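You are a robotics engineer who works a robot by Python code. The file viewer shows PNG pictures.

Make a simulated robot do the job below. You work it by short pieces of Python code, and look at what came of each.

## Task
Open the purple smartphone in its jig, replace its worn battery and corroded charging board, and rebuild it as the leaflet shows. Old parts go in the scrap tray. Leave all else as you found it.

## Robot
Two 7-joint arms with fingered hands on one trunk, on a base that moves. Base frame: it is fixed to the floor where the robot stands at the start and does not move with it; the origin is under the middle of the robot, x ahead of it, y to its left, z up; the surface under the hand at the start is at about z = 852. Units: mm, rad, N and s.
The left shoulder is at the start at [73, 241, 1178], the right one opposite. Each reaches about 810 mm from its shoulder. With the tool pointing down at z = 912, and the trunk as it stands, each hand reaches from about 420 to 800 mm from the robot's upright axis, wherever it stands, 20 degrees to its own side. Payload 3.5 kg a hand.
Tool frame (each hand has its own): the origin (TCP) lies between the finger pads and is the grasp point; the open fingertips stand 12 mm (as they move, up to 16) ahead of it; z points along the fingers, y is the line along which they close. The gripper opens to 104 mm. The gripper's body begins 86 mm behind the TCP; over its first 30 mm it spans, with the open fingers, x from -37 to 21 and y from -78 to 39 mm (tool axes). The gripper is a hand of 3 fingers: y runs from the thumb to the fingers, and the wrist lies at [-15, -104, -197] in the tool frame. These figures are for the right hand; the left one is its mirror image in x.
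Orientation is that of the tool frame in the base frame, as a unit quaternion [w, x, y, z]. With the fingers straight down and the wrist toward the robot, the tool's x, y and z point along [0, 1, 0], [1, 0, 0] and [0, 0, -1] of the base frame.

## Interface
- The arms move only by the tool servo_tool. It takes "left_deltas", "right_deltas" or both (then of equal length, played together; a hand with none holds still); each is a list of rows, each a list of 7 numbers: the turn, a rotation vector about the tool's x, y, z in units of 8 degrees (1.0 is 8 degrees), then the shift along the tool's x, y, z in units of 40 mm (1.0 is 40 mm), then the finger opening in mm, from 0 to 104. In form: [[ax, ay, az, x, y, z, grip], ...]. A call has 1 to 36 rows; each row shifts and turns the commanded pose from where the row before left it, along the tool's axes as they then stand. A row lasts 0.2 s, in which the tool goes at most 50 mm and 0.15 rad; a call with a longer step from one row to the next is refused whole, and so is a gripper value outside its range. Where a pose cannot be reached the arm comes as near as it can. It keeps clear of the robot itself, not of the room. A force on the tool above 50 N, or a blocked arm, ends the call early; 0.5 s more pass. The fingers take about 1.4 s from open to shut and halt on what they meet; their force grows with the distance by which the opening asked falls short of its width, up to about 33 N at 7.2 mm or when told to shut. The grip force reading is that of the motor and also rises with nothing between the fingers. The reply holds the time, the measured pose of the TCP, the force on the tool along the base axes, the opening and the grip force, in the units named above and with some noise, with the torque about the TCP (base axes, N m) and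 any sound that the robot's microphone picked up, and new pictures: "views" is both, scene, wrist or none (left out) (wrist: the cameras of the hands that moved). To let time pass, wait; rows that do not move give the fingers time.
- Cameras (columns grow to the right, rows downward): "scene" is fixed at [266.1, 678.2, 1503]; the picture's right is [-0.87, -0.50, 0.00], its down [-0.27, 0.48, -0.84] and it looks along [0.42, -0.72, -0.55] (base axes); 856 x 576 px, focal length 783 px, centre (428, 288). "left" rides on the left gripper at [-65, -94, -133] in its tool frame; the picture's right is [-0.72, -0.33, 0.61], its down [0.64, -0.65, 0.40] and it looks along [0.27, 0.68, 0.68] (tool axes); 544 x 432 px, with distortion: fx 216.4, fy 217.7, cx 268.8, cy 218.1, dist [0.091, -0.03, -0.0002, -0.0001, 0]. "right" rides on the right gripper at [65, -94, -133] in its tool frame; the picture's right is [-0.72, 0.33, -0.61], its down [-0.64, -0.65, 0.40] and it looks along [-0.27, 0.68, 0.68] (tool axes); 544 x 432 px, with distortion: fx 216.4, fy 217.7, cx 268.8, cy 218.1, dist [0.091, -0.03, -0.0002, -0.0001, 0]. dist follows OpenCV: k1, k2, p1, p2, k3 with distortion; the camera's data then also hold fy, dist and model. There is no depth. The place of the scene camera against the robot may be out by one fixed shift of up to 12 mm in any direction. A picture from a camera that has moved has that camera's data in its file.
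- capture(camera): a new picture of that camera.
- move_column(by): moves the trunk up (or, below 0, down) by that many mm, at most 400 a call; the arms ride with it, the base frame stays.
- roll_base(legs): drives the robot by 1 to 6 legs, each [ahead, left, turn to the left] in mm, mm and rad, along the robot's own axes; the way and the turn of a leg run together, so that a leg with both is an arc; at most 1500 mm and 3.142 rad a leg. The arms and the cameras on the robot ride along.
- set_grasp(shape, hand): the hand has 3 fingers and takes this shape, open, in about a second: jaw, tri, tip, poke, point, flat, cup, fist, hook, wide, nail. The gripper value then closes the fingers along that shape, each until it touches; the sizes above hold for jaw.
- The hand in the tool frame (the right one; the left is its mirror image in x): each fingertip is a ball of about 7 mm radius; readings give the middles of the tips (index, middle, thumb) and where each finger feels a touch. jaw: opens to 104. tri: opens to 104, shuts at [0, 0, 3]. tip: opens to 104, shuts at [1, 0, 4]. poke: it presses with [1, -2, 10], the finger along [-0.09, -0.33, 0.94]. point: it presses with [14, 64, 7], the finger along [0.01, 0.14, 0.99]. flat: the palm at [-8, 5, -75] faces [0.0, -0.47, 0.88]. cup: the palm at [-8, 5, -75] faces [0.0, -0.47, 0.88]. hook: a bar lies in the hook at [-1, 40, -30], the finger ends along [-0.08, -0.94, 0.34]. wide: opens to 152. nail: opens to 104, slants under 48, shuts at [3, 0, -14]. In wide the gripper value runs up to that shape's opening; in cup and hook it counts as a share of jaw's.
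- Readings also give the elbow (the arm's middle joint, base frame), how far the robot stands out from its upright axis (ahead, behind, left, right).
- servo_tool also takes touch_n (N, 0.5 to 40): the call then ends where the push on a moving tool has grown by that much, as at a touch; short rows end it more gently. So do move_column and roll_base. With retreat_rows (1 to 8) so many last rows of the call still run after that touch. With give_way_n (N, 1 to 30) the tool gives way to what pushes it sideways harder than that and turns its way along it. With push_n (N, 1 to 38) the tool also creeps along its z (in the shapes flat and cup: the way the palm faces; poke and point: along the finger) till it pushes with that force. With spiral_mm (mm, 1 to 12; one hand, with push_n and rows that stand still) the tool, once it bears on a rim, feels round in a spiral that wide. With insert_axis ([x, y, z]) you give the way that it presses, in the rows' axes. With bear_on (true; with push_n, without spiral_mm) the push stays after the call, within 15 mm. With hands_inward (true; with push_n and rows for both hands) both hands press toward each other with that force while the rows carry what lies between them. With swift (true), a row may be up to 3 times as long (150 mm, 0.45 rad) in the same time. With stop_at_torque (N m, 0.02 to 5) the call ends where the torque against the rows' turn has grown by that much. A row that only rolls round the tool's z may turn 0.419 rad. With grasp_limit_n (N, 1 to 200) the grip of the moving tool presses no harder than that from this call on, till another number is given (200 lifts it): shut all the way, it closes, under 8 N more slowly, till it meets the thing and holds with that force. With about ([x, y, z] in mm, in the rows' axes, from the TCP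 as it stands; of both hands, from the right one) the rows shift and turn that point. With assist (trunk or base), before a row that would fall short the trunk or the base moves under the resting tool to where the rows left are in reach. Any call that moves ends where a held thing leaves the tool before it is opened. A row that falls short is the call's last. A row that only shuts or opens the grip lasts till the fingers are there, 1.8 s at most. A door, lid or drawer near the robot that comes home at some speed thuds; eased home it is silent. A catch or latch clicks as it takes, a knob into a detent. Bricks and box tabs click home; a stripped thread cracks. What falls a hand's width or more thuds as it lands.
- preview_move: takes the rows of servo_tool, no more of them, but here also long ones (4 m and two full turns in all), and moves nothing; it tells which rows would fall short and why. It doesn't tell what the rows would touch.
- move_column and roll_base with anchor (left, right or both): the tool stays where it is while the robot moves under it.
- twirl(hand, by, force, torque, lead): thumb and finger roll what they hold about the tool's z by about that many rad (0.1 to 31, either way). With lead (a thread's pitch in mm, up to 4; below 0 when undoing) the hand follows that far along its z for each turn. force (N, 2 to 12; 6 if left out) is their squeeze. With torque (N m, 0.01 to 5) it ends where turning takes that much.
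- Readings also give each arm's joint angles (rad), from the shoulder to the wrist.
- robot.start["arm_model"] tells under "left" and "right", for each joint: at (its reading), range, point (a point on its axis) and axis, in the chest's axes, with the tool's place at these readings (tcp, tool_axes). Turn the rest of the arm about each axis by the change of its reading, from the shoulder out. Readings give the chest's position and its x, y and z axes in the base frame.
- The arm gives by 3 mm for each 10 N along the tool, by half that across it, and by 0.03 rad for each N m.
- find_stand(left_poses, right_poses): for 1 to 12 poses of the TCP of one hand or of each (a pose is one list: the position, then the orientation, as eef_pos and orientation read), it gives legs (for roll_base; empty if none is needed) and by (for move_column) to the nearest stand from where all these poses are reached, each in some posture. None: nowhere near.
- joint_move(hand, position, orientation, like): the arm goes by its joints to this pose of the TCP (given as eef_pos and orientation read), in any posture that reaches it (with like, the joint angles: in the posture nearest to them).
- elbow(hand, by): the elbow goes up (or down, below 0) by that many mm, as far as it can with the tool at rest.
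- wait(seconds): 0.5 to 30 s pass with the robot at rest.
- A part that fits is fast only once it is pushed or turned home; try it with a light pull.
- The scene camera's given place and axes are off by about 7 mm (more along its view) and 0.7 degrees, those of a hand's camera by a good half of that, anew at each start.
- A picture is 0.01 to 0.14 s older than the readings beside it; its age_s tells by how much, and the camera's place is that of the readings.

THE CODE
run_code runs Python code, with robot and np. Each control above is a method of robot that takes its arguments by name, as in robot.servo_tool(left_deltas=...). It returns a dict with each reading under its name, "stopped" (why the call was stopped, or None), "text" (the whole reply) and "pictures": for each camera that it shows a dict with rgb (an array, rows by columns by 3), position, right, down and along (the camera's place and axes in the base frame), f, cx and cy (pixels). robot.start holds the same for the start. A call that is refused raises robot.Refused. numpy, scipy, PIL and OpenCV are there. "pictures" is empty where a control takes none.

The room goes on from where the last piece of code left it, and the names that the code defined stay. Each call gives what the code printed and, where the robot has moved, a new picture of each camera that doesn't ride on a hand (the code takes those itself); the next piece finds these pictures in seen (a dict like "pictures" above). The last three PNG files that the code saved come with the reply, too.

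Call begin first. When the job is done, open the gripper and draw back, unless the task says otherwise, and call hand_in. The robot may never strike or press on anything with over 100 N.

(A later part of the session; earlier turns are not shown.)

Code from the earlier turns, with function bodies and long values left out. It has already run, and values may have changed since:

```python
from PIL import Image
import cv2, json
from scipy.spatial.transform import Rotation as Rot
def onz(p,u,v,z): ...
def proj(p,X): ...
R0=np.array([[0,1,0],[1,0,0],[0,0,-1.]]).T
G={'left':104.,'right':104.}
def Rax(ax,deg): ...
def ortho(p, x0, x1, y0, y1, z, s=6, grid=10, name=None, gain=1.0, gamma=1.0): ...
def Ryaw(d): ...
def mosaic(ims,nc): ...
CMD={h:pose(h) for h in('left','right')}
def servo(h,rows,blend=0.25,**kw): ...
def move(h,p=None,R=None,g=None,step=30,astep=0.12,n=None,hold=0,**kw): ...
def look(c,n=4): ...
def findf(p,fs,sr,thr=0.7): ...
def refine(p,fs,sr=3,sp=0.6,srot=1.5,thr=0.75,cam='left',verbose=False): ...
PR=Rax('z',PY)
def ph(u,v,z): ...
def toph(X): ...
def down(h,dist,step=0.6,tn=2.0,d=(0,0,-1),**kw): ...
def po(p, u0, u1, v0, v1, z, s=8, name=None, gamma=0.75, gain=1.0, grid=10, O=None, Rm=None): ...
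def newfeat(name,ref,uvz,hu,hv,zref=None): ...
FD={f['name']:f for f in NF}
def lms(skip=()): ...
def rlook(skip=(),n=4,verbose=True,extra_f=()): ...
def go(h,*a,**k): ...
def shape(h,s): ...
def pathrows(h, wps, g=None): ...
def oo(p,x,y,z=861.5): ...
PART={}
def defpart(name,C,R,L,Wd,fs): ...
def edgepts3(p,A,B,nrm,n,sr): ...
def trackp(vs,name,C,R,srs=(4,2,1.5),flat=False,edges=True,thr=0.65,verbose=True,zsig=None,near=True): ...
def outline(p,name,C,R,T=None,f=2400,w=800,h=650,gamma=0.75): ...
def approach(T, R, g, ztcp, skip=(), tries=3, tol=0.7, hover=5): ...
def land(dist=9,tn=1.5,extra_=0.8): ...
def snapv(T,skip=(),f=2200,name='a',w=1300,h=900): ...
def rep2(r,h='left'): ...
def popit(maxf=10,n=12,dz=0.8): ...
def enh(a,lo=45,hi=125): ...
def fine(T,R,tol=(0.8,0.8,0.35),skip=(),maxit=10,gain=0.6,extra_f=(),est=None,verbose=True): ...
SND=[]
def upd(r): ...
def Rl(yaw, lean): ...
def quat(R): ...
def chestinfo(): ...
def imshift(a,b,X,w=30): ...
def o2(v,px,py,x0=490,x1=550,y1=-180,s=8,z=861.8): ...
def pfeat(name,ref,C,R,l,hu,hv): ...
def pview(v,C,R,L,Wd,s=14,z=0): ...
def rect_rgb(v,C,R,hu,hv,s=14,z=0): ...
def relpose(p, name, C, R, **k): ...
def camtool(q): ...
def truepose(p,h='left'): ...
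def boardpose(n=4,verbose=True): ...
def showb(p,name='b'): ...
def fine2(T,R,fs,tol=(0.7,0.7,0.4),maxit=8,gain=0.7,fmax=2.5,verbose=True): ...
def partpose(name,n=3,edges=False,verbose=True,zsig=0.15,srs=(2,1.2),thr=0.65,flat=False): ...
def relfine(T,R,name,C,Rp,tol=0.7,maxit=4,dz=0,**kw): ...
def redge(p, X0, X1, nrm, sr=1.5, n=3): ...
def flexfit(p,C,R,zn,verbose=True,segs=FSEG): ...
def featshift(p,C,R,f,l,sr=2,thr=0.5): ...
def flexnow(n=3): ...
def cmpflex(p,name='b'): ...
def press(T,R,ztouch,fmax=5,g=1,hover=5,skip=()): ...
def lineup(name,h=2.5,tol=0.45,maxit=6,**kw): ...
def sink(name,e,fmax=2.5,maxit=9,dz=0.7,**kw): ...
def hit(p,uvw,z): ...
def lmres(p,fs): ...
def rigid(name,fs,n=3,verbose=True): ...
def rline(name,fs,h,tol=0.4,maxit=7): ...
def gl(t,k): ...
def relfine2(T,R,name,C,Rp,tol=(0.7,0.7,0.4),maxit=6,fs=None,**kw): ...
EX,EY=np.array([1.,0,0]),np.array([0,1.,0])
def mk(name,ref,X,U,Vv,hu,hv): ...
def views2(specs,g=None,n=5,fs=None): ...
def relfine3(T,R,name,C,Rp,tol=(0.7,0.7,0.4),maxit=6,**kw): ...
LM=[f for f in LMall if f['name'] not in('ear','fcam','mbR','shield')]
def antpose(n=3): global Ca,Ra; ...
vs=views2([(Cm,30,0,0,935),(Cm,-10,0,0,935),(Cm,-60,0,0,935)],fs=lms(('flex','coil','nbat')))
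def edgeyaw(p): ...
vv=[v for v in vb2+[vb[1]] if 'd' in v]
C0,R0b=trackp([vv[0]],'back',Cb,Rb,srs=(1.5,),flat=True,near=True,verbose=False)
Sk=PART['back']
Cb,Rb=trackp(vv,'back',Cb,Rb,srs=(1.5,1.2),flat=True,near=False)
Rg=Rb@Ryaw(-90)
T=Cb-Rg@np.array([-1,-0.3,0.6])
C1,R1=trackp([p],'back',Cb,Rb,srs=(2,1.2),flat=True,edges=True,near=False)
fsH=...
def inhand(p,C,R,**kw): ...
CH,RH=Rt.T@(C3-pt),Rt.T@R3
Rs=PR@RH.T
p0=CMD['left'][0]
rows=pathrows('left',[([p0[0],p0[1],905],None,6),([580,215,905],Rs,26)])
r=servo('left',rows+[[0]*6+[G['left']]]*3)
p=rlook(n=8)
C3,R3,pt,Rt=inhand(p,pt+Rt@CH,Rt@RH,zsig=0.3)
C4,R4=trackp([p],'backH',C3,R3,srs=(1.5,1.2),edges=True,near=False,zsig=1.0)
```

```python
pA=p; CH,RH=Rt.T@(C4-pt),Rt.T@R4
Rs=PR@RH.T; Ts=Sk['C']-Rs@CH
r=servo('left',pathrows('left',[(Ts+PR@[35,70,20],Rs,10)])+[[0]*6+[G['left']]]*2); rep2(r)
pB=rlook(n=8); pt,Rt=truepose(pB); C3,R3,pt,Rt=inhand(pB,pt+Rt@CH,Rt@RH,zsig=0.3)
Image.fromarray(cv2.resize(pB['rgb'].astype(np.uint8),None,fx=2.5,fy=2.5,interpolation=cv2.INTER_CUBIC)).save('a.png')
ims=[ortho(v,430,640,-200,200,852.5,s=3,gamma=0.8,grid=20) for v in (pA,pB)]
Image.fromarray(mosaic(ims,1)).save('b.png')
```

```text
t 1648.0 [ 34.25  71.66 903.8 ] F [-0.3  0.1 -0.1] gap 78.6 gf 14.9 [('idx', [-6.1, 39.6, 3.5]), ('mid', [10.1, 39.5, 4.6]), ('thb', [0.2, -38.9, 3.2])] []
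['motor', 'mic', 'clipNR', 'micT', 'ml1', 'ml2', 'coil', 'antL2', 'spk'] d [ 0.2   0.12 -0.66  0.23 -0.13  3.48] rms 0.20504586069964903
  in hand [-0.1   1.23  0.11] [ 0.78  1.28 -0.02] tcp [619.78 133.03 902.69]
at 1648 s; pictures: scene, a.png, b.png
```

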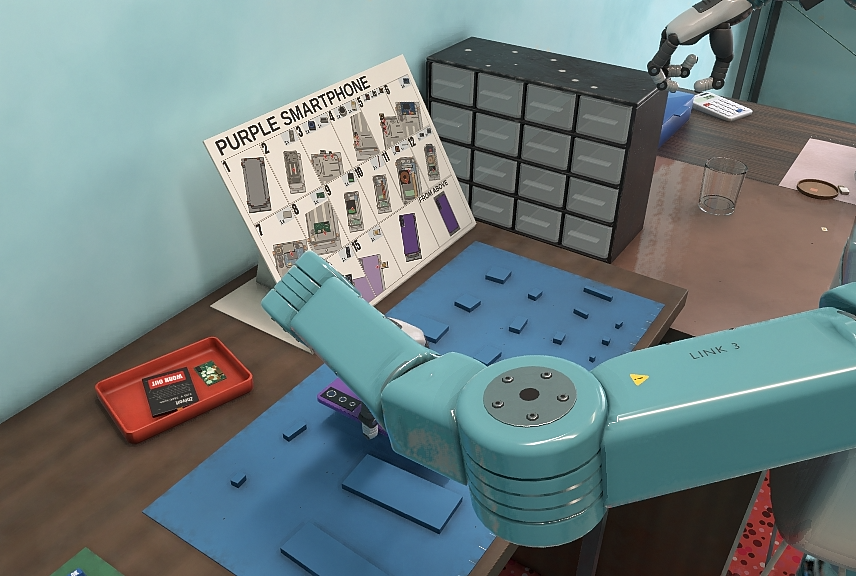

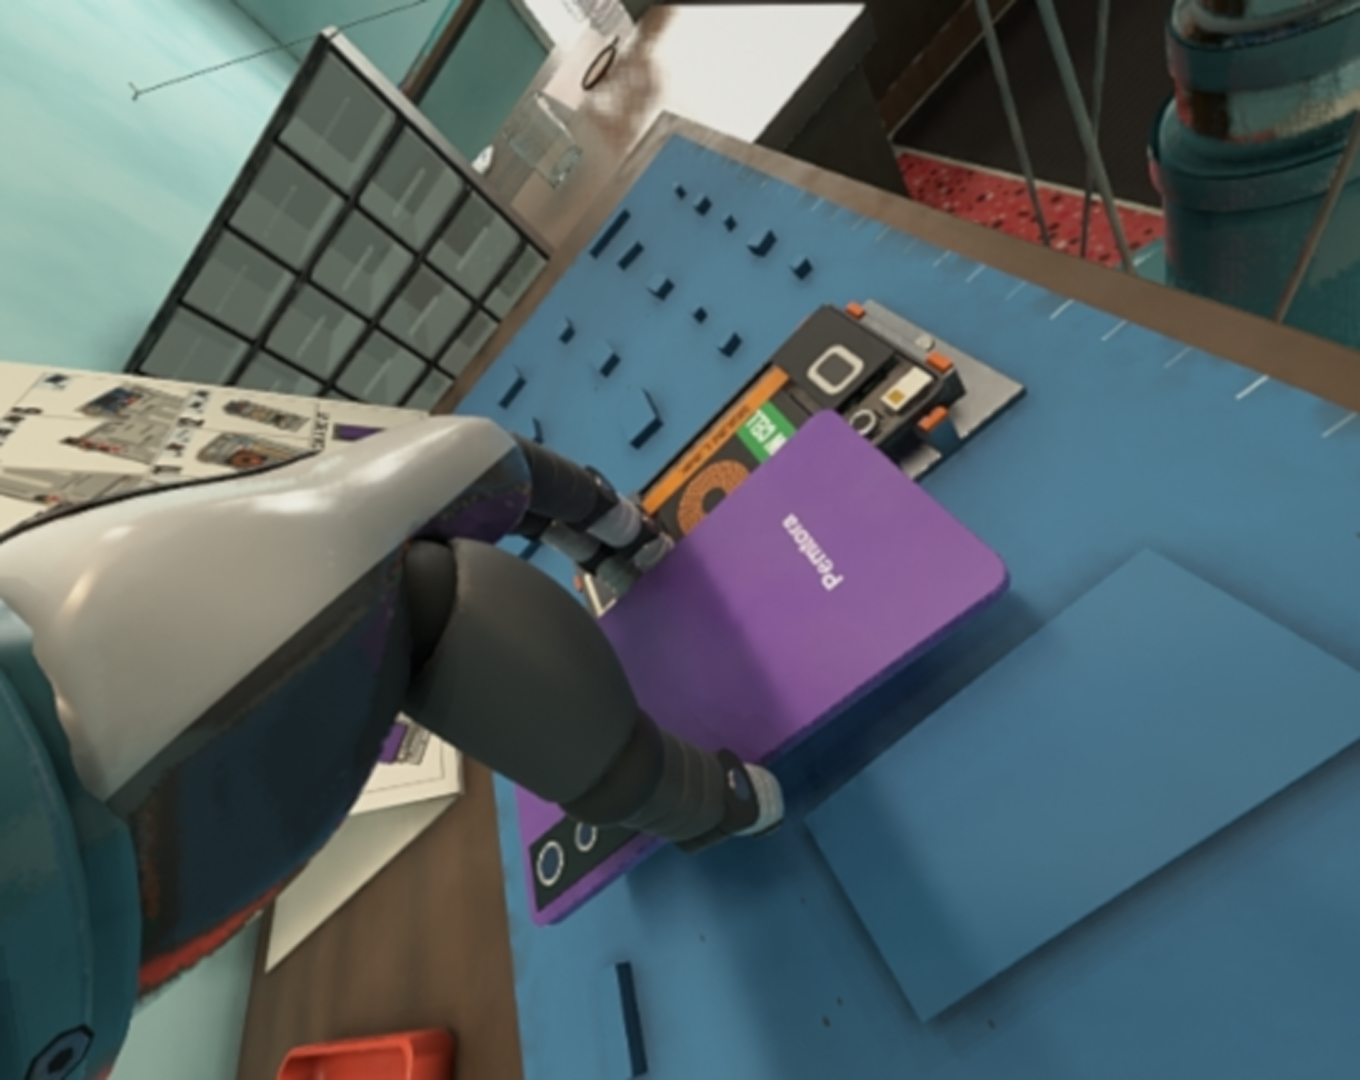

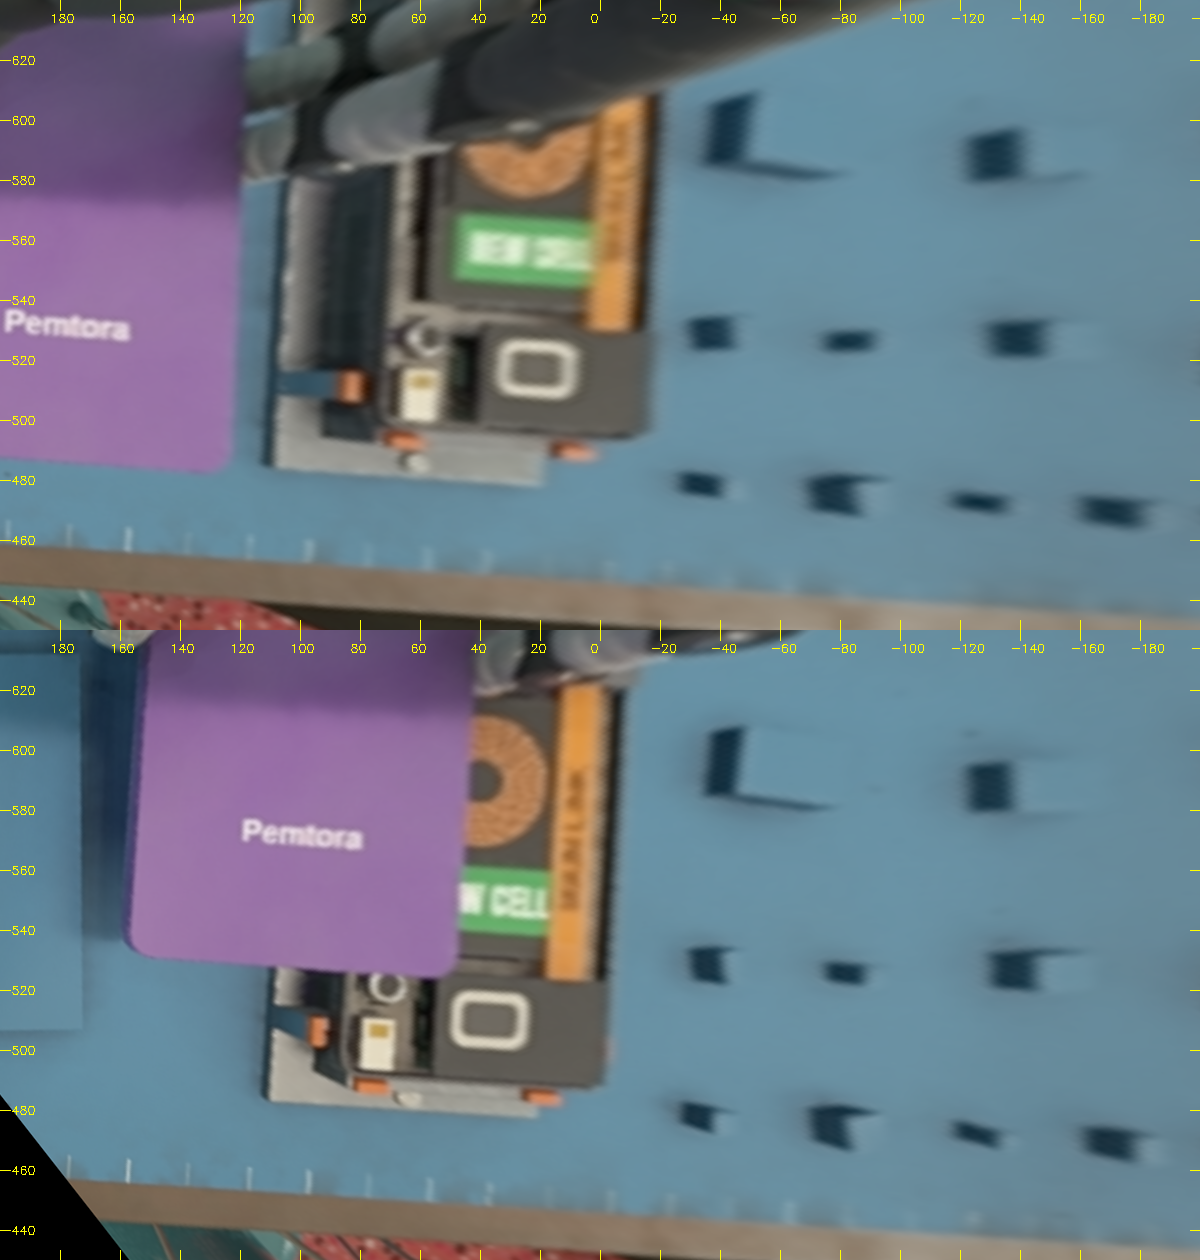

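```python
r=servo('left',pathrows('left',[(Ts+PR@[38,0,17],Rs,10)])+[[0]*6+[G['left']]]*2); rep2(r)
near_fs=[FD[n] for n in('motor','mic','micT','spk','clipNR')]
pC=refine(look('left',10),near_fs+[f for f in LM if f['name'] in('13','14','p13','p14','p7','p8')],sr=3,verbose=True); lmres(pC,lms())
pt,Rt=truepose(pC); C3,R3,pt,Rt=inhand(pC,pt+Rt@CH,Rt@RH,zsig=0.3)
Image.fromarray(cv2.resize(pC['rgb'].astype(np.uint8),None,fx=2.5,fy=2.5,interpolation=cv2.INTER_CUBIC)).save('a.png')
ims=[po(pC,-135,-35,-70,110,z,s=5) for z in (852.5,875.4)]
Image.fromarray(mosaic(ims,2)).save('b.png')
for n in('clipNR','clipNL','clipRN','clipLN','clipLF','clipFL'): print(n,toph(FD[n]['X']),FD[n]['hu'],FD[n]['hv'])
```

```text
t 1650.5 [ 37.36   0.31 901.7 ] F [ 0.2 -0.2 -0.1] gap 78.6 gf 14.8 [('idx', [-6.2, 40.3, 3.5]), ('mid', [10.0, 40.1, 3.1]), ('thb', [-0.3, -38.7, 2.9])] []
['motor', 'mic', 'micT', 'spk', 'clipNR', '13', 'p13'] d [ 0.55 -0.36  0.3  -0.85 -0.54 -0.73] rms 0.15804600922744733
  motor [-54.88  26.25 878.96] [ 0.1  -0.08] 0.83
  mic [-68.89  28.56 879.58] [-0.01  0.24] 0.77
  13 [251.19 -22.49 922.52] [ 0.02 -0.1 ] 0.86
  p13 [232.11 -42.91 889.32] [-0.06  0.03] 0.93
  clipNR [-83.7  -23.78 875.15] [-0.48  0.07] 0.88
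  micT [-70.99  27.58 879.37] [ 0.03 -0.12] 0.98
  spk [-62.43   0.14 882.33] [0.24 0.  ] 0.96
  in hand [-0.09  1.23  0.1 ] [ 0.76  1.32 -0.03] tcp [618.16  62.22 902.27]
clipNR [-83.7  -23.78 875.15] 4.5 7
clipNL [-83.93  24.74 873.98] 4.5 7
clipRN [-69.56 -38.41 875.66] 7 4
clipLN [-70.14  41.04 875.11] 6 3
clipLF [ 70.55  41.46 875.24] 6 3
clipFL [ 85.6   25.16 874.37] 3.5 6
at 1651 s; pictures: scene, a.png, b.png
```

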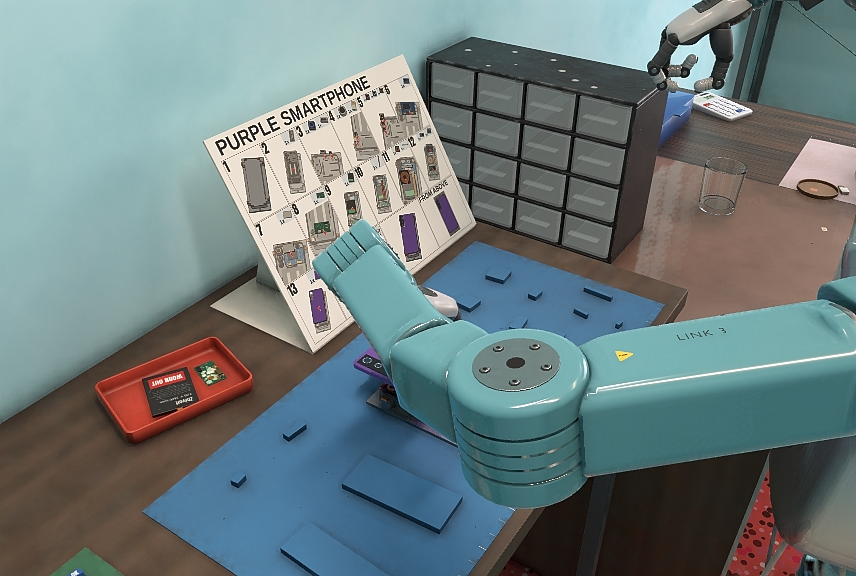

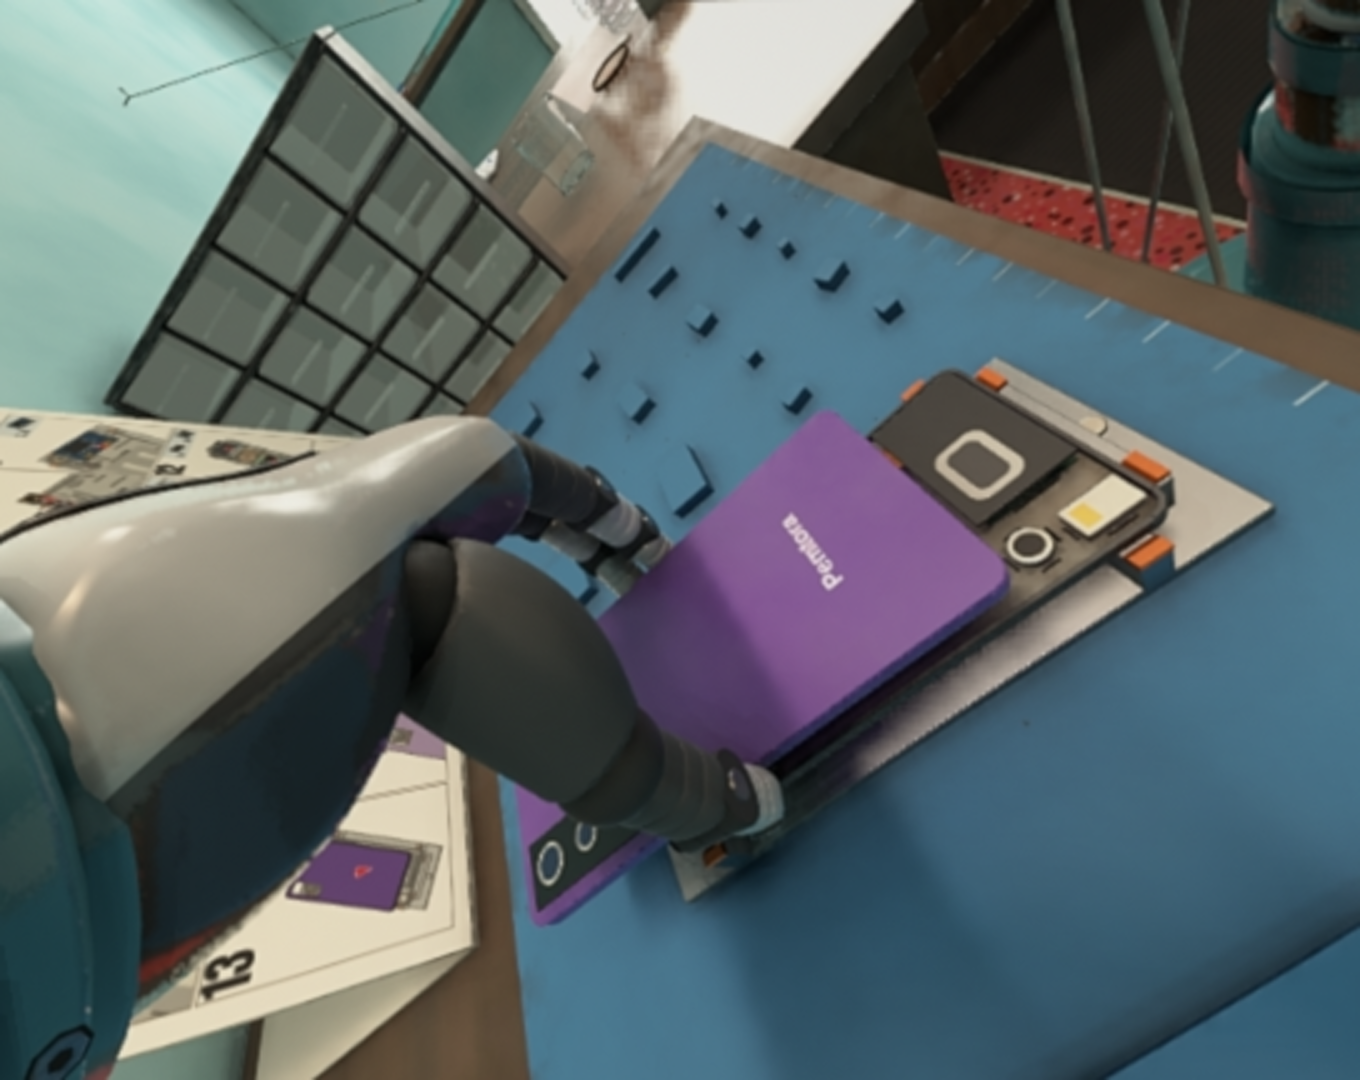

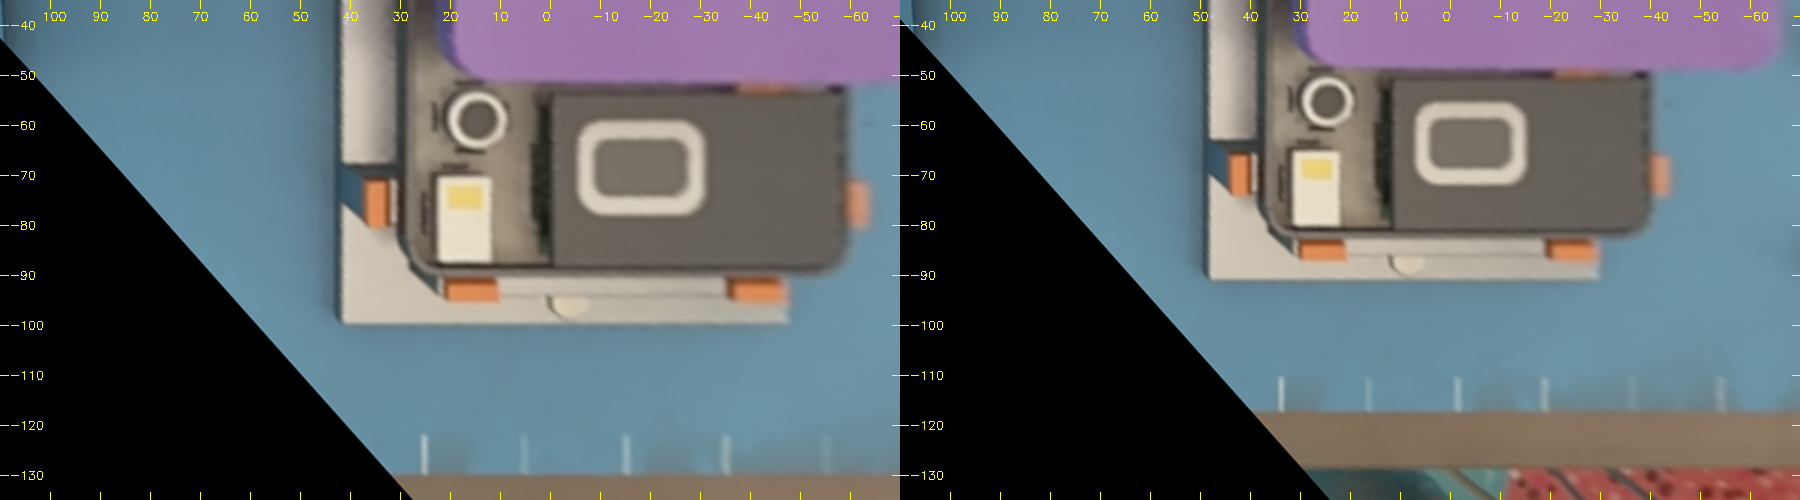

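```python
OUT=[newfeat('jigC',pC,(-97,40,855.2),6,6,zref=852.5),newfeat('clipLN2',pC,(-70,43.2,875.3),7,3.2,zref=875.4),
     newfeat('rul1',pC,(-125,25,852.5),7,5),newfeat('rul2',pC,(-125,-25,852.5),7,15),newfeat('rul3',pC,(-125,-75,852.5),7,25)]
for nm,(x,y),h in [('rsA',(528,-36),9),('rsB',(478,-33),9),('rsC',(595,-42),14),('rsD',(476,-78),11),('rsE',(526,-82),9),('rsF',(588,-130),12)]:
    X=onz(pB,*proj(pB,np.array([x,y,852.5])),856.6); OUT.append(mk(nm,pC,X,EX,EY,h,h))
print('check in pB'); lmres(pB,OUT); print('check in pA'); lmres(pA,OUT)
OUT+=[f for f in LM if f['name'] in('13','p13')]
CH,RH=Rt.T@(C3-pt),Rt.T@R3; Rs=PR@RH.T; Ts=Sk['C']-Rs@CH
r=servo('left',pathrows('left',[(Ts+[0,0,14],Rs,8)])+[[0]*6+[G['left']]]*2); rep2(r)
def bpose(n=4,edges=False,zsig=0.2,verbose=True):
    p=refine(look('left',n),OUT,sr=3); pt,Rt=truepose(p)
    C2,R2=trackp([p],'backH',pt+Rt@CH,Rt@RH,srs=(2.5,1.2),edges=edges,near=False,zsig=zsig,verbose=False)
    e=PR.T@(C2-Sk['C']); rot=Rot.from_matrix(PR.T@R2).as_euler('xyz',degrees=True)
    if verbose: print('  tcp',toph(pt),'rel seat',e,'rot',rot,'lm' if 'd' in p else '--')
    return p,e,rot,C2,R2
p,e,rot,C2,R2=bpose(6); lmres(p,OUT); print(p['d']); _=bpose(6,edges=True,zsig=0.6)
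Image.fromarray(outline(p,'backH',C2,R2,T=C2+R2@[-25,0,0],w=1600,h=1100,f=1100)).save('b.png')
```

```text
check in pB
  jigC [-96.   40.8 855.2] [0.37 0.48] 0.96
  rul1 [-125.    25.   852.5] [ 0.81 -0.29] 0.78
  rul2 [-125.   -25.   852.5] [0.08 0.23] 0.95
  rul3 [-125.   -75.   852.5] [ 0.54 -0.12] 0.89
  rsA [-45.22 -97.34 856.6 ] [0.13 0.19] 0.86
  rsB [-94.18 -97.57 856.6 ] [0.15 0.28] 0.89
  rsC [ 20.52 -98.97 856.6 ] [-0.    0.06] 0.86
  rsD [ -93.3 -141.6  856.6] [0.23 0.07] 0.91
  rsE [ -44.27 -142.34  856.6 ] [-0.01 -0.  ] 0.91
  rsF [  19.24 -185.26  856.6 ] [ 0.02 -0.16] 0.88
check in pA
  jigC [-96.   40.8 855.2] [0.48 0.26] 0.88
  rul1 [-125.    25.   852.5] [ 1.   -0.56] 0.71
  rul2 [-125.   -25.   852.5] [-0.18 -0.12] 0.8
  rsD [ -93.3 -141.6  856.6] [0.33 0.27] 0.73
  rsE [ -44.27 -142.34  856.6 ] [-0.14  0.03] 0.78
  rsF [  19.24 -185.26  856.6 ] [0.03 0.15] 0.74
t 1652.6 [  0.73   1.15 895.7 ] F [-0.1  0.3 -0.6] gap 75.3 gf 15.2 [('idx', [-6.3, 40.6, 3.8]), ('mid', [11.0, 40.5, 3.8]), ('thb', [0.6, -40.3, 3.6])] []
  tcp [  1.14   1.27 897.29] rel seat [ 1.33 -0.01 13.65] rot [-0.19 -0.1   0.45] lm
  jigC [-96.   40.8 855.2] [-0.09 -0.22] 0.99
  rul1 [-125.    25.   852.5] [ 0.22 -0.15] 0.8
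  rul2 [-125.   -25.   852.5] [-0.18  0.16] 0.99
  rul3 [-125.   -75.   852.5] [0.13 0.07] 0.97
  rsA [-45.22 -97.34 856.6 ] [-0.14  0.14] 0.93
  rsB [-94.18 -97.57 856.6 ] [-0.1   0.16] 0.94
  rsD [ -93.3 -141.6  856.6] [ 0.2 -0.1] 0.93
  rsE [ -44.27 -142.34  856.6 ] [-0.07  0.03] 0.96
  rsF [  19.24 -185.26  856.6 ] [-0.15  0.13] 0.86
  13 [251.19 -22.49 922.52] [ 0.14 -1.15] 0.72
[ 0.33 -1.22 -1.63  1.44  0.03  3.09]
  tcp [  1.14   1.27 897.29] rel seat [ 1.25  0.1  13.82] rot [-0.17 -0.07  0.42] lm
at 1653 s; pictures: scene, b.png
```

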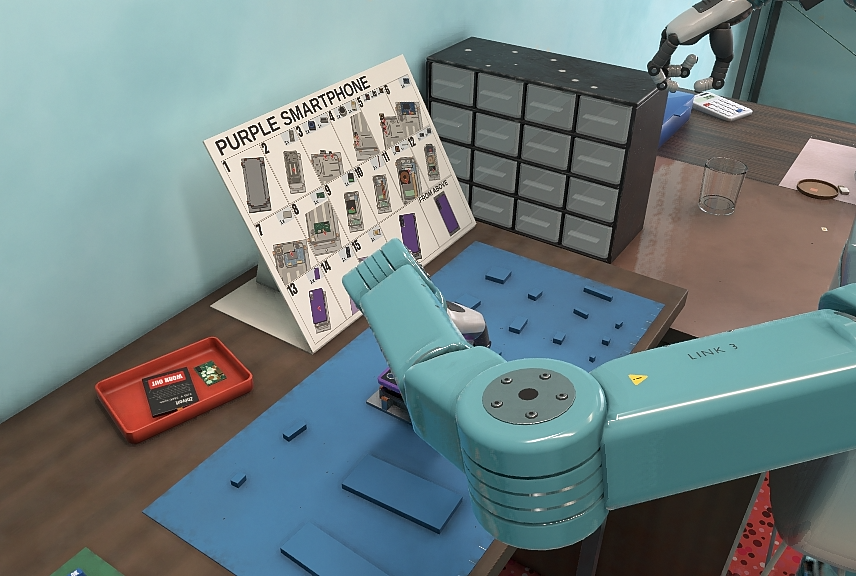

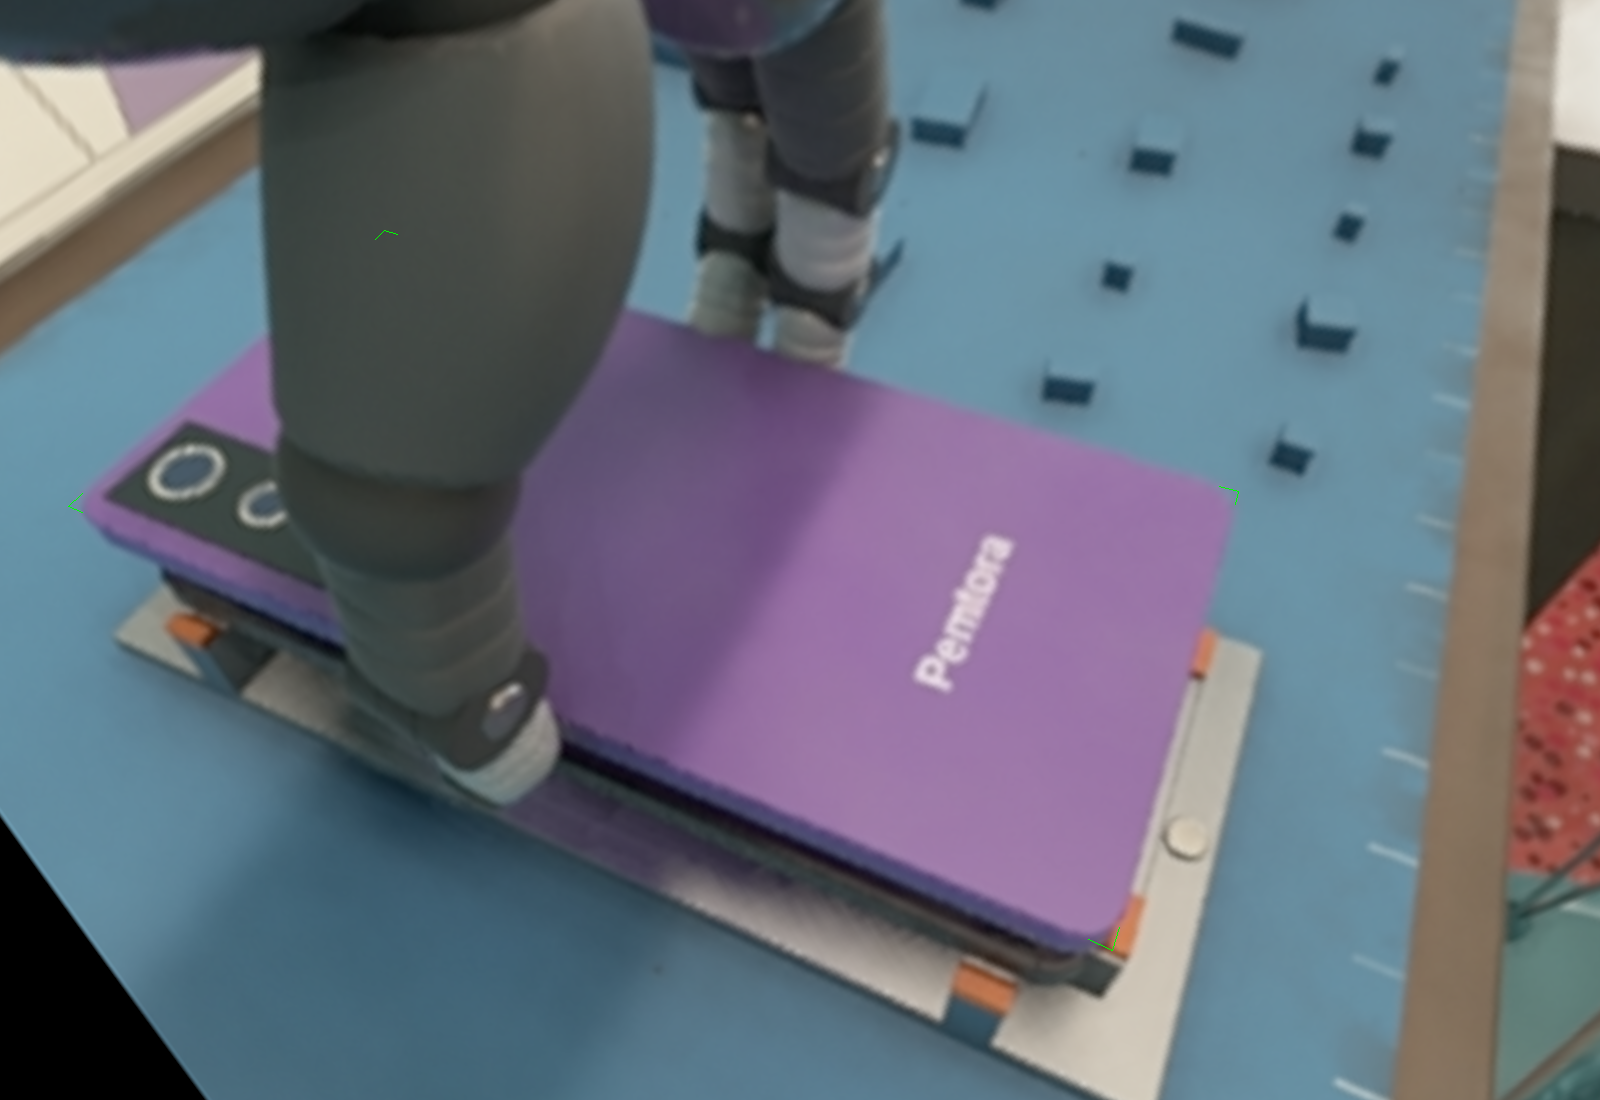

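```python
OUT=[f for f in OUT if f['name'] not in('13','p13','rul1','clipLN2')]
p,e,rot,C2,R2=bpose(8); print(p['d'])
for f,uv,c in findf(p,[FD[n] for n in('clipLF','clipLN','clipNL','clipNR')],3,0.5): print(f['name'],(toph(onz(p,*uv,f['X'][2]))-toph(f['X']))[:2],c)
def bline(h,tol=0.45,rtol=0.15,maxit=7):
    global CH,RH
    for k in range(maxit+1):
        p,e,rot,C2,R2=bpose(4); pt,Rt=truepose(p); CH[:2]=(Rt.T@(C2-pt))[:2]; RH=Rt.T@R2
        err=np.array([0,0,h])-e
        if (np.abs(err[:2]).max()<tol and abs(err[2])<1 and abs(rot[2])<rtol and np.abs(rot[:2]).max()<0.4) or k==maxit: break
        dR=Rot.from_rotvec(Rot.from_matrix(PR@R2.T).as_rotvec()*0.7).as_matrix()
        r=go('left',CMD['left'][0]+PR@(err*0.7),dR@CMD['left'][1],step=3,hold=2,blend=0)
        if np.linalg.norm(r['left_mean force'])>1.5: rep2(r); break
    return p,e,rot,C2,R2
p,e,rot,C2,R2=bline(7)
Image.fromarray(outline(p,'backH',C2,R2,T=C2+R2@[-25,0,0],w=1600,h=1100,f=1100)).save('b.png')
```

```text
tcp [  1.18   1.18 897.16] rel seat [ 1.37 -0.1  13.52] rot [-0.2  -0.1   0.44] lm
[ 0.4  -1.12 -1.49  0.96  0.27  2.95]
clipLN [ 1.26 -1.83] 0.73075986
clipNL [-2.62 -1.75] 0.6871996
  tcp [  1.18   1.18 897.16] rel seat [ 1.37 -0.1  13.52] rot [-0.2  -0.1   0.43] lm
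  tcp [  0.36   2.45 892.91] rel seat [0.54 1.17 9.27] rot [-0.18 -0.14  0.47] lm
  tcp [ -0.51   1.87 891.84] rel seat [-0.33  0.6   8.2 ] rot [-0.15 -0.14 -0.06] lm
  tcp [  0.09   1.01 890.87] rel seat [ 0.27 -0.27  7.23] rot [-0.1  -0.14 -0.05] lm
at 1655 s; pictures: scene, b.png
```

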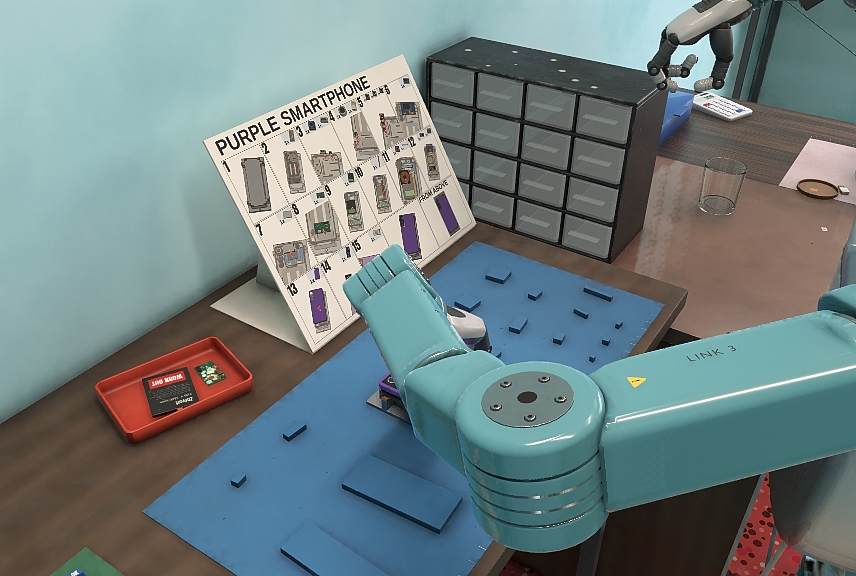

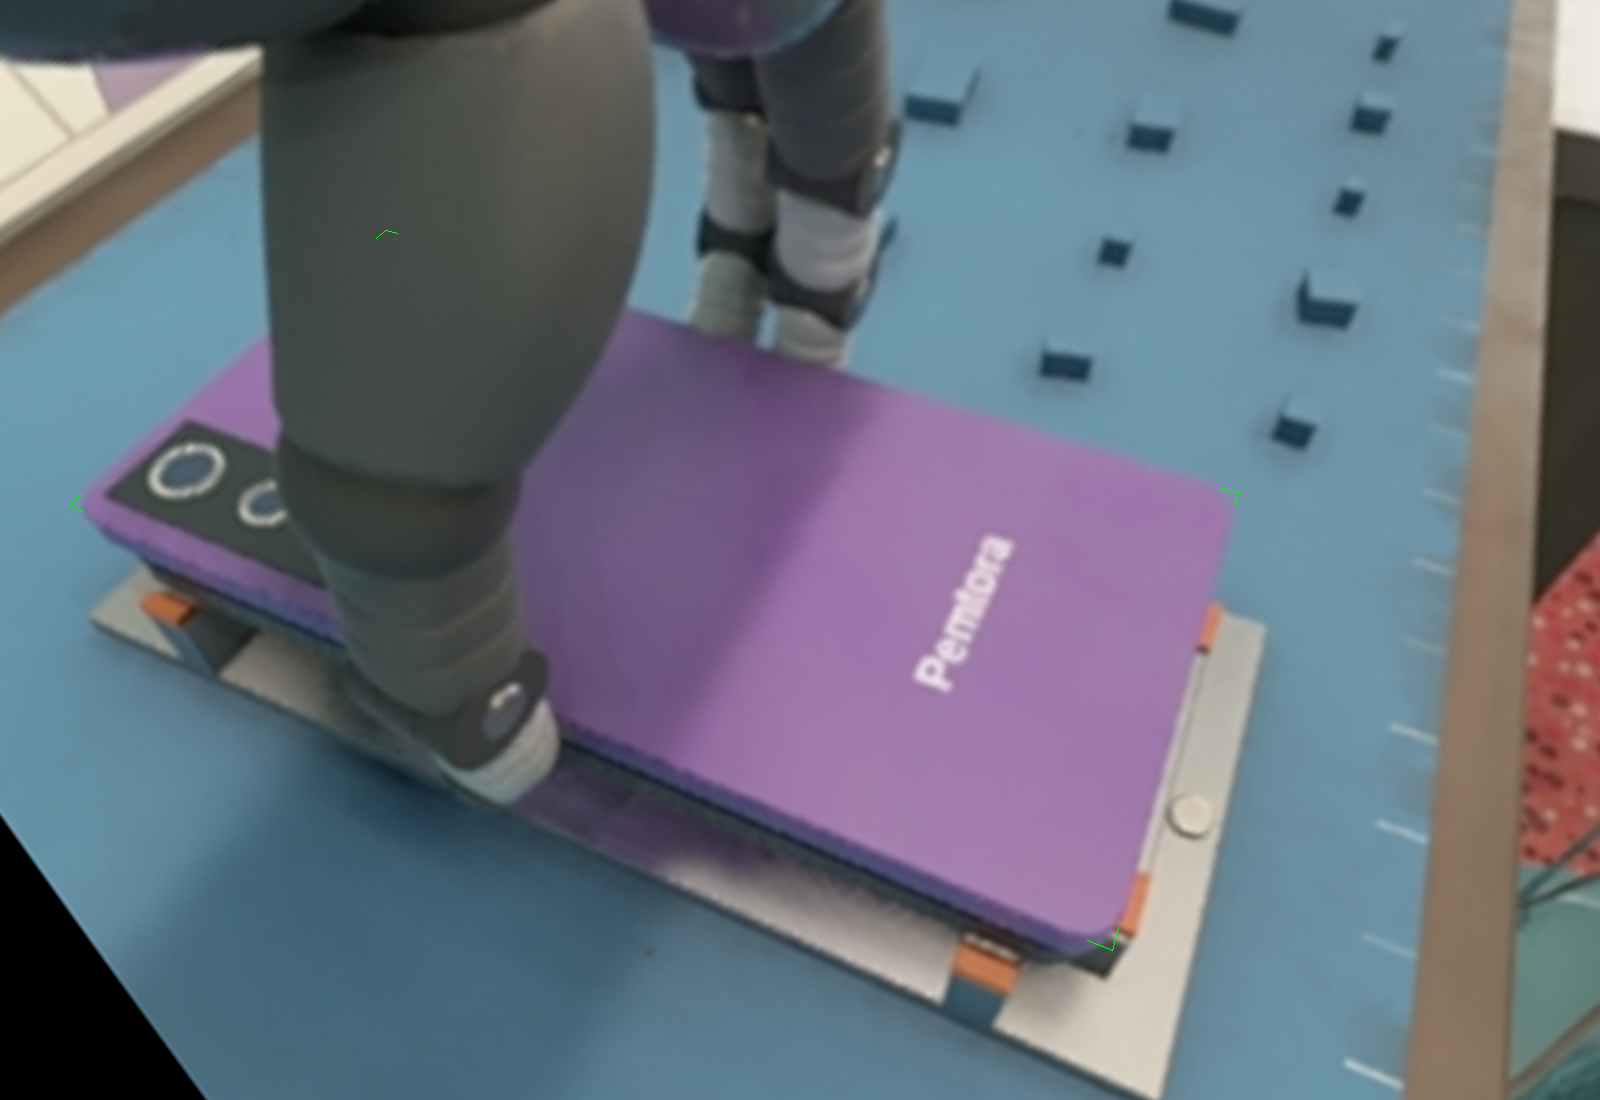

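```python
p,e,rot,C2,R2=bpose(8)
def box(a,u0,u1,v0,v1,s,b):
    f=lambda u,w:(int(round((v1-w)*s-.5)),int(round((u1-u)*s-.5))); cv2.rectangle(a,f(b[0],b[1]),f(b[2],b[3]),(0,255,0),1)
ims=[]
for v in (pC,p,vs[2]):
    a=po(v,-100,-55,-50,55,875.4,s=8)
    for b in[(-65.8,44.2,-74.2,40),(-82.7,30.2,-86.6,21.2),(-82.7,-19.5,-86.6,-28.8)]: box(a,-100,-55,-50,55,8,b)
    c=po(v,50,95,-50,55,875.4,s=8); box(c,50,95,-50,55,8,(74.2,44.2,65.8,40))
    ims.append(np.hstack([a,c]))
Image.fromarray(np.vstack(ims)).save('b.png')
```

```text
tcp [  0.1    1.01 890.87] rel seat [ 0.27 -0.27  7.23] rot [-0.1  -0.14 -0.05] lm
at 1655 s; pictures: b.png
```

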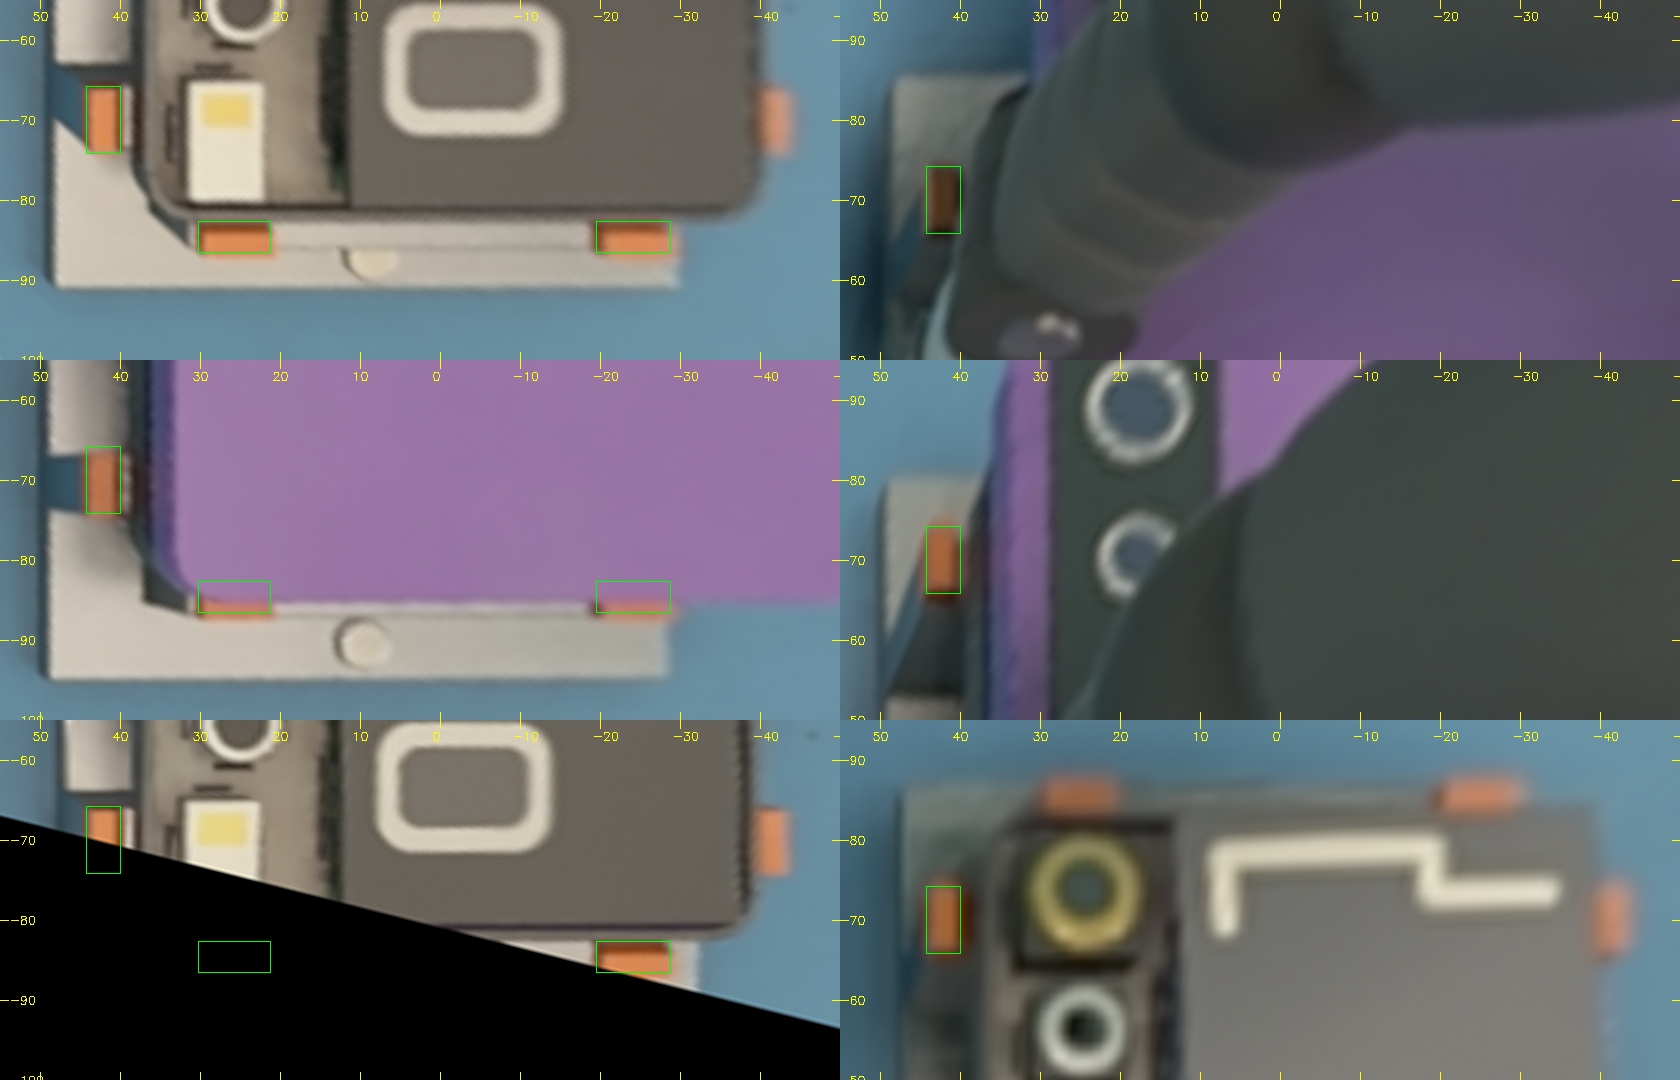

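```python
bias=np.array([0.45,-0.3,0]); n0=len(SND)
for k in range(12):
    err=-(e+bias); err[2]=0
    dR=Rax('z',-0.4*rot[2])
    r=move('left',CMD['left'][0]+PR@(err*0.5)+[0,0,-0.9],dR@CMD['left'][1],hold=2,blend=0); rep2(r)
    p,e,rot,C2,R2=bpose(2)
    if r['stopped'] or len(SND)>n0 or np.linalg.norm(r['left_mean force'])>2.0: break
Image.fromarray(outline(p,'backH',Sk['C'],PR,T=C2+R2@[-25,0,0],w=1600,h=1100,f=1100)).save('b.png')
```

```text
t 1655.6 [ -1.39   1.31 888.6 ] F [-0.3  0.   0.4] gap 75.3 gf 15.5 [('idx', [-5.3, 40.5, 4.2]), ('mid', [10.9, 39.5, 4.4]), ('thb', [-0.1, -40.7, 2.8])] []
  tcp [ -0.65   1.66 889.62] rel seat [-0.48  0.39  5.98] rot [-0.14 -0.23 -0.03] lm
t 1656.3 [ -1.29   1.42 888.6 ] F [-0.1 -0.4 -0.2] gap 75.4 gf 15.3 [('idx', [-5.6, 39.8, 3.9]), ('mid', [11.0, 39.7, 3.8]), ('thb', [-0.4, -40.0, 2.5])] []
  tcp [ -0.6    1.74 889.68] rel seat [-0.42  0.46  6.05] rot [-0.16 -0.2  -0.05] lm
t 1657.0 [ -0.5    1.47 887.9 ] F [ 0.2 -0.1 -0.1] gap 76.8 gf 14.9 [('idx', [-5.7, 39.7, 4.2]), ('mid', [10.4, 40.1, 4.4]), ('thb', [-0.5, -41.0, 2.7])] []
  tcp [ -0.43   1.8  888.68] rel seat [-0.26  0.57  5.04] rot [ 0.08  0.61 -0.86] lm
t 1657.7 [ -3.43   0.28 887.4 ] F [ 0.3  0.1 -0.7] gap 76.7 gf 15.2 [('idx', [-6.0, 39.9, 3.5]), ('mid', [11.1, 40.0, 3.5]), ('thb', [1.0, -38.8, 3.3])] []
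  tcp [ -1.42   1.02 887.64] rel seat [-1.08 -0.3   3.99] rot [ 0.11  0.45 -0.64] lm
t 1658.4 [ -1.25   2.22 885.8 ] F [ 0.2  0.  -0.1] gap 74.4 gf 14.8 [('idx', [-6.3, 40.4, 3.8]), ('mid', [11.3, 39.8, 3.9]), ('thb', [-0.1, -38.7, 3.9])] []
  tcp [ -0.49   1.56 886.52] rel seat [-0.43 -0.12  2.89] rot [ 0.16  0.01 -0.05] lm
t 1659.1 [  0.06   2.11 885.4 ] F [-0.1 -0.2 -0.1] gap 74.4 gf 14.3 [('idx', [-6.4, 39.9, 3.1]), ('mid', [11.6, 40.1, 3.1]), ('thb', [0.8, -39.0, 2.7])] []
  tcp [ -0.45   1.53 885.21] rel seat [-0.47 -0.19  1.56] rot [ 0.04 -0.54  0.01] lm
t 1660.1 [ -0.04   2.2  885.5 ] F [ 0.9 -0.3 -0.3] gap 75.5 gf 15.1 [('idx', [-6.1, 39.4, 3.9]), ('mid', [11.5, 40.0, 3.0]), ('thb', [-0.3, -38.6, 3.7])] []
  tcp [ -0.51   1.56 885.29] rel seat [-0.49 -0.01  1.65] rot [ 0.   -0.31 -0.06] lm
t 1660.7 [ -0.68   1.26 883.2 ] F [ 0.4 -0.5  0.1] gap 75.5 gf 14.5 [('idx', [-6.0, 40.6, 5.4]), ('mid', [11.3, 40.5, 3.8]), ('thb', [0.0, -39.5, 3.0])] []
  tcp [ -0.44   1.46 884.04] rel seat [-0.56 -0.11  0.42] rot [-0.11 -0.95  0.04] lm
t 1661.4 [ -0.56   0.87 883.6 ] F [ 0.8 -0.7  1.3] gap 75.5 gf 14.6 [('idx', [-6.0, 40.6, 4.0]), ('mid', [11.0, 40.5, 4.4]), ('thb', [-0.5, -39.2, 3.1])] []
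  tcp [ -0.33   1.45 883.84] rel seat [-0.44 -0.2   0.23] rot [-0.09 -0.91  0.22] lm
t 1662.1 [ -0.66   0.86 883.2 ] F [ 1.  -1.   2.9] gap 75.5 gf 14.9 [('idx', [-6.5, 39.9, 4.6]), ('mid', [11.1, 39.8, 4.0]), ('thb', [-0.1, -39.1, 2.3])] []
  tcp [ -0.33   1.48 883.29] rel seat [-0.23 -0.44 -0.29] rot [ 0.06 -1.02  0.32] lm
at 1662 s; pictures: scene, b.png
```

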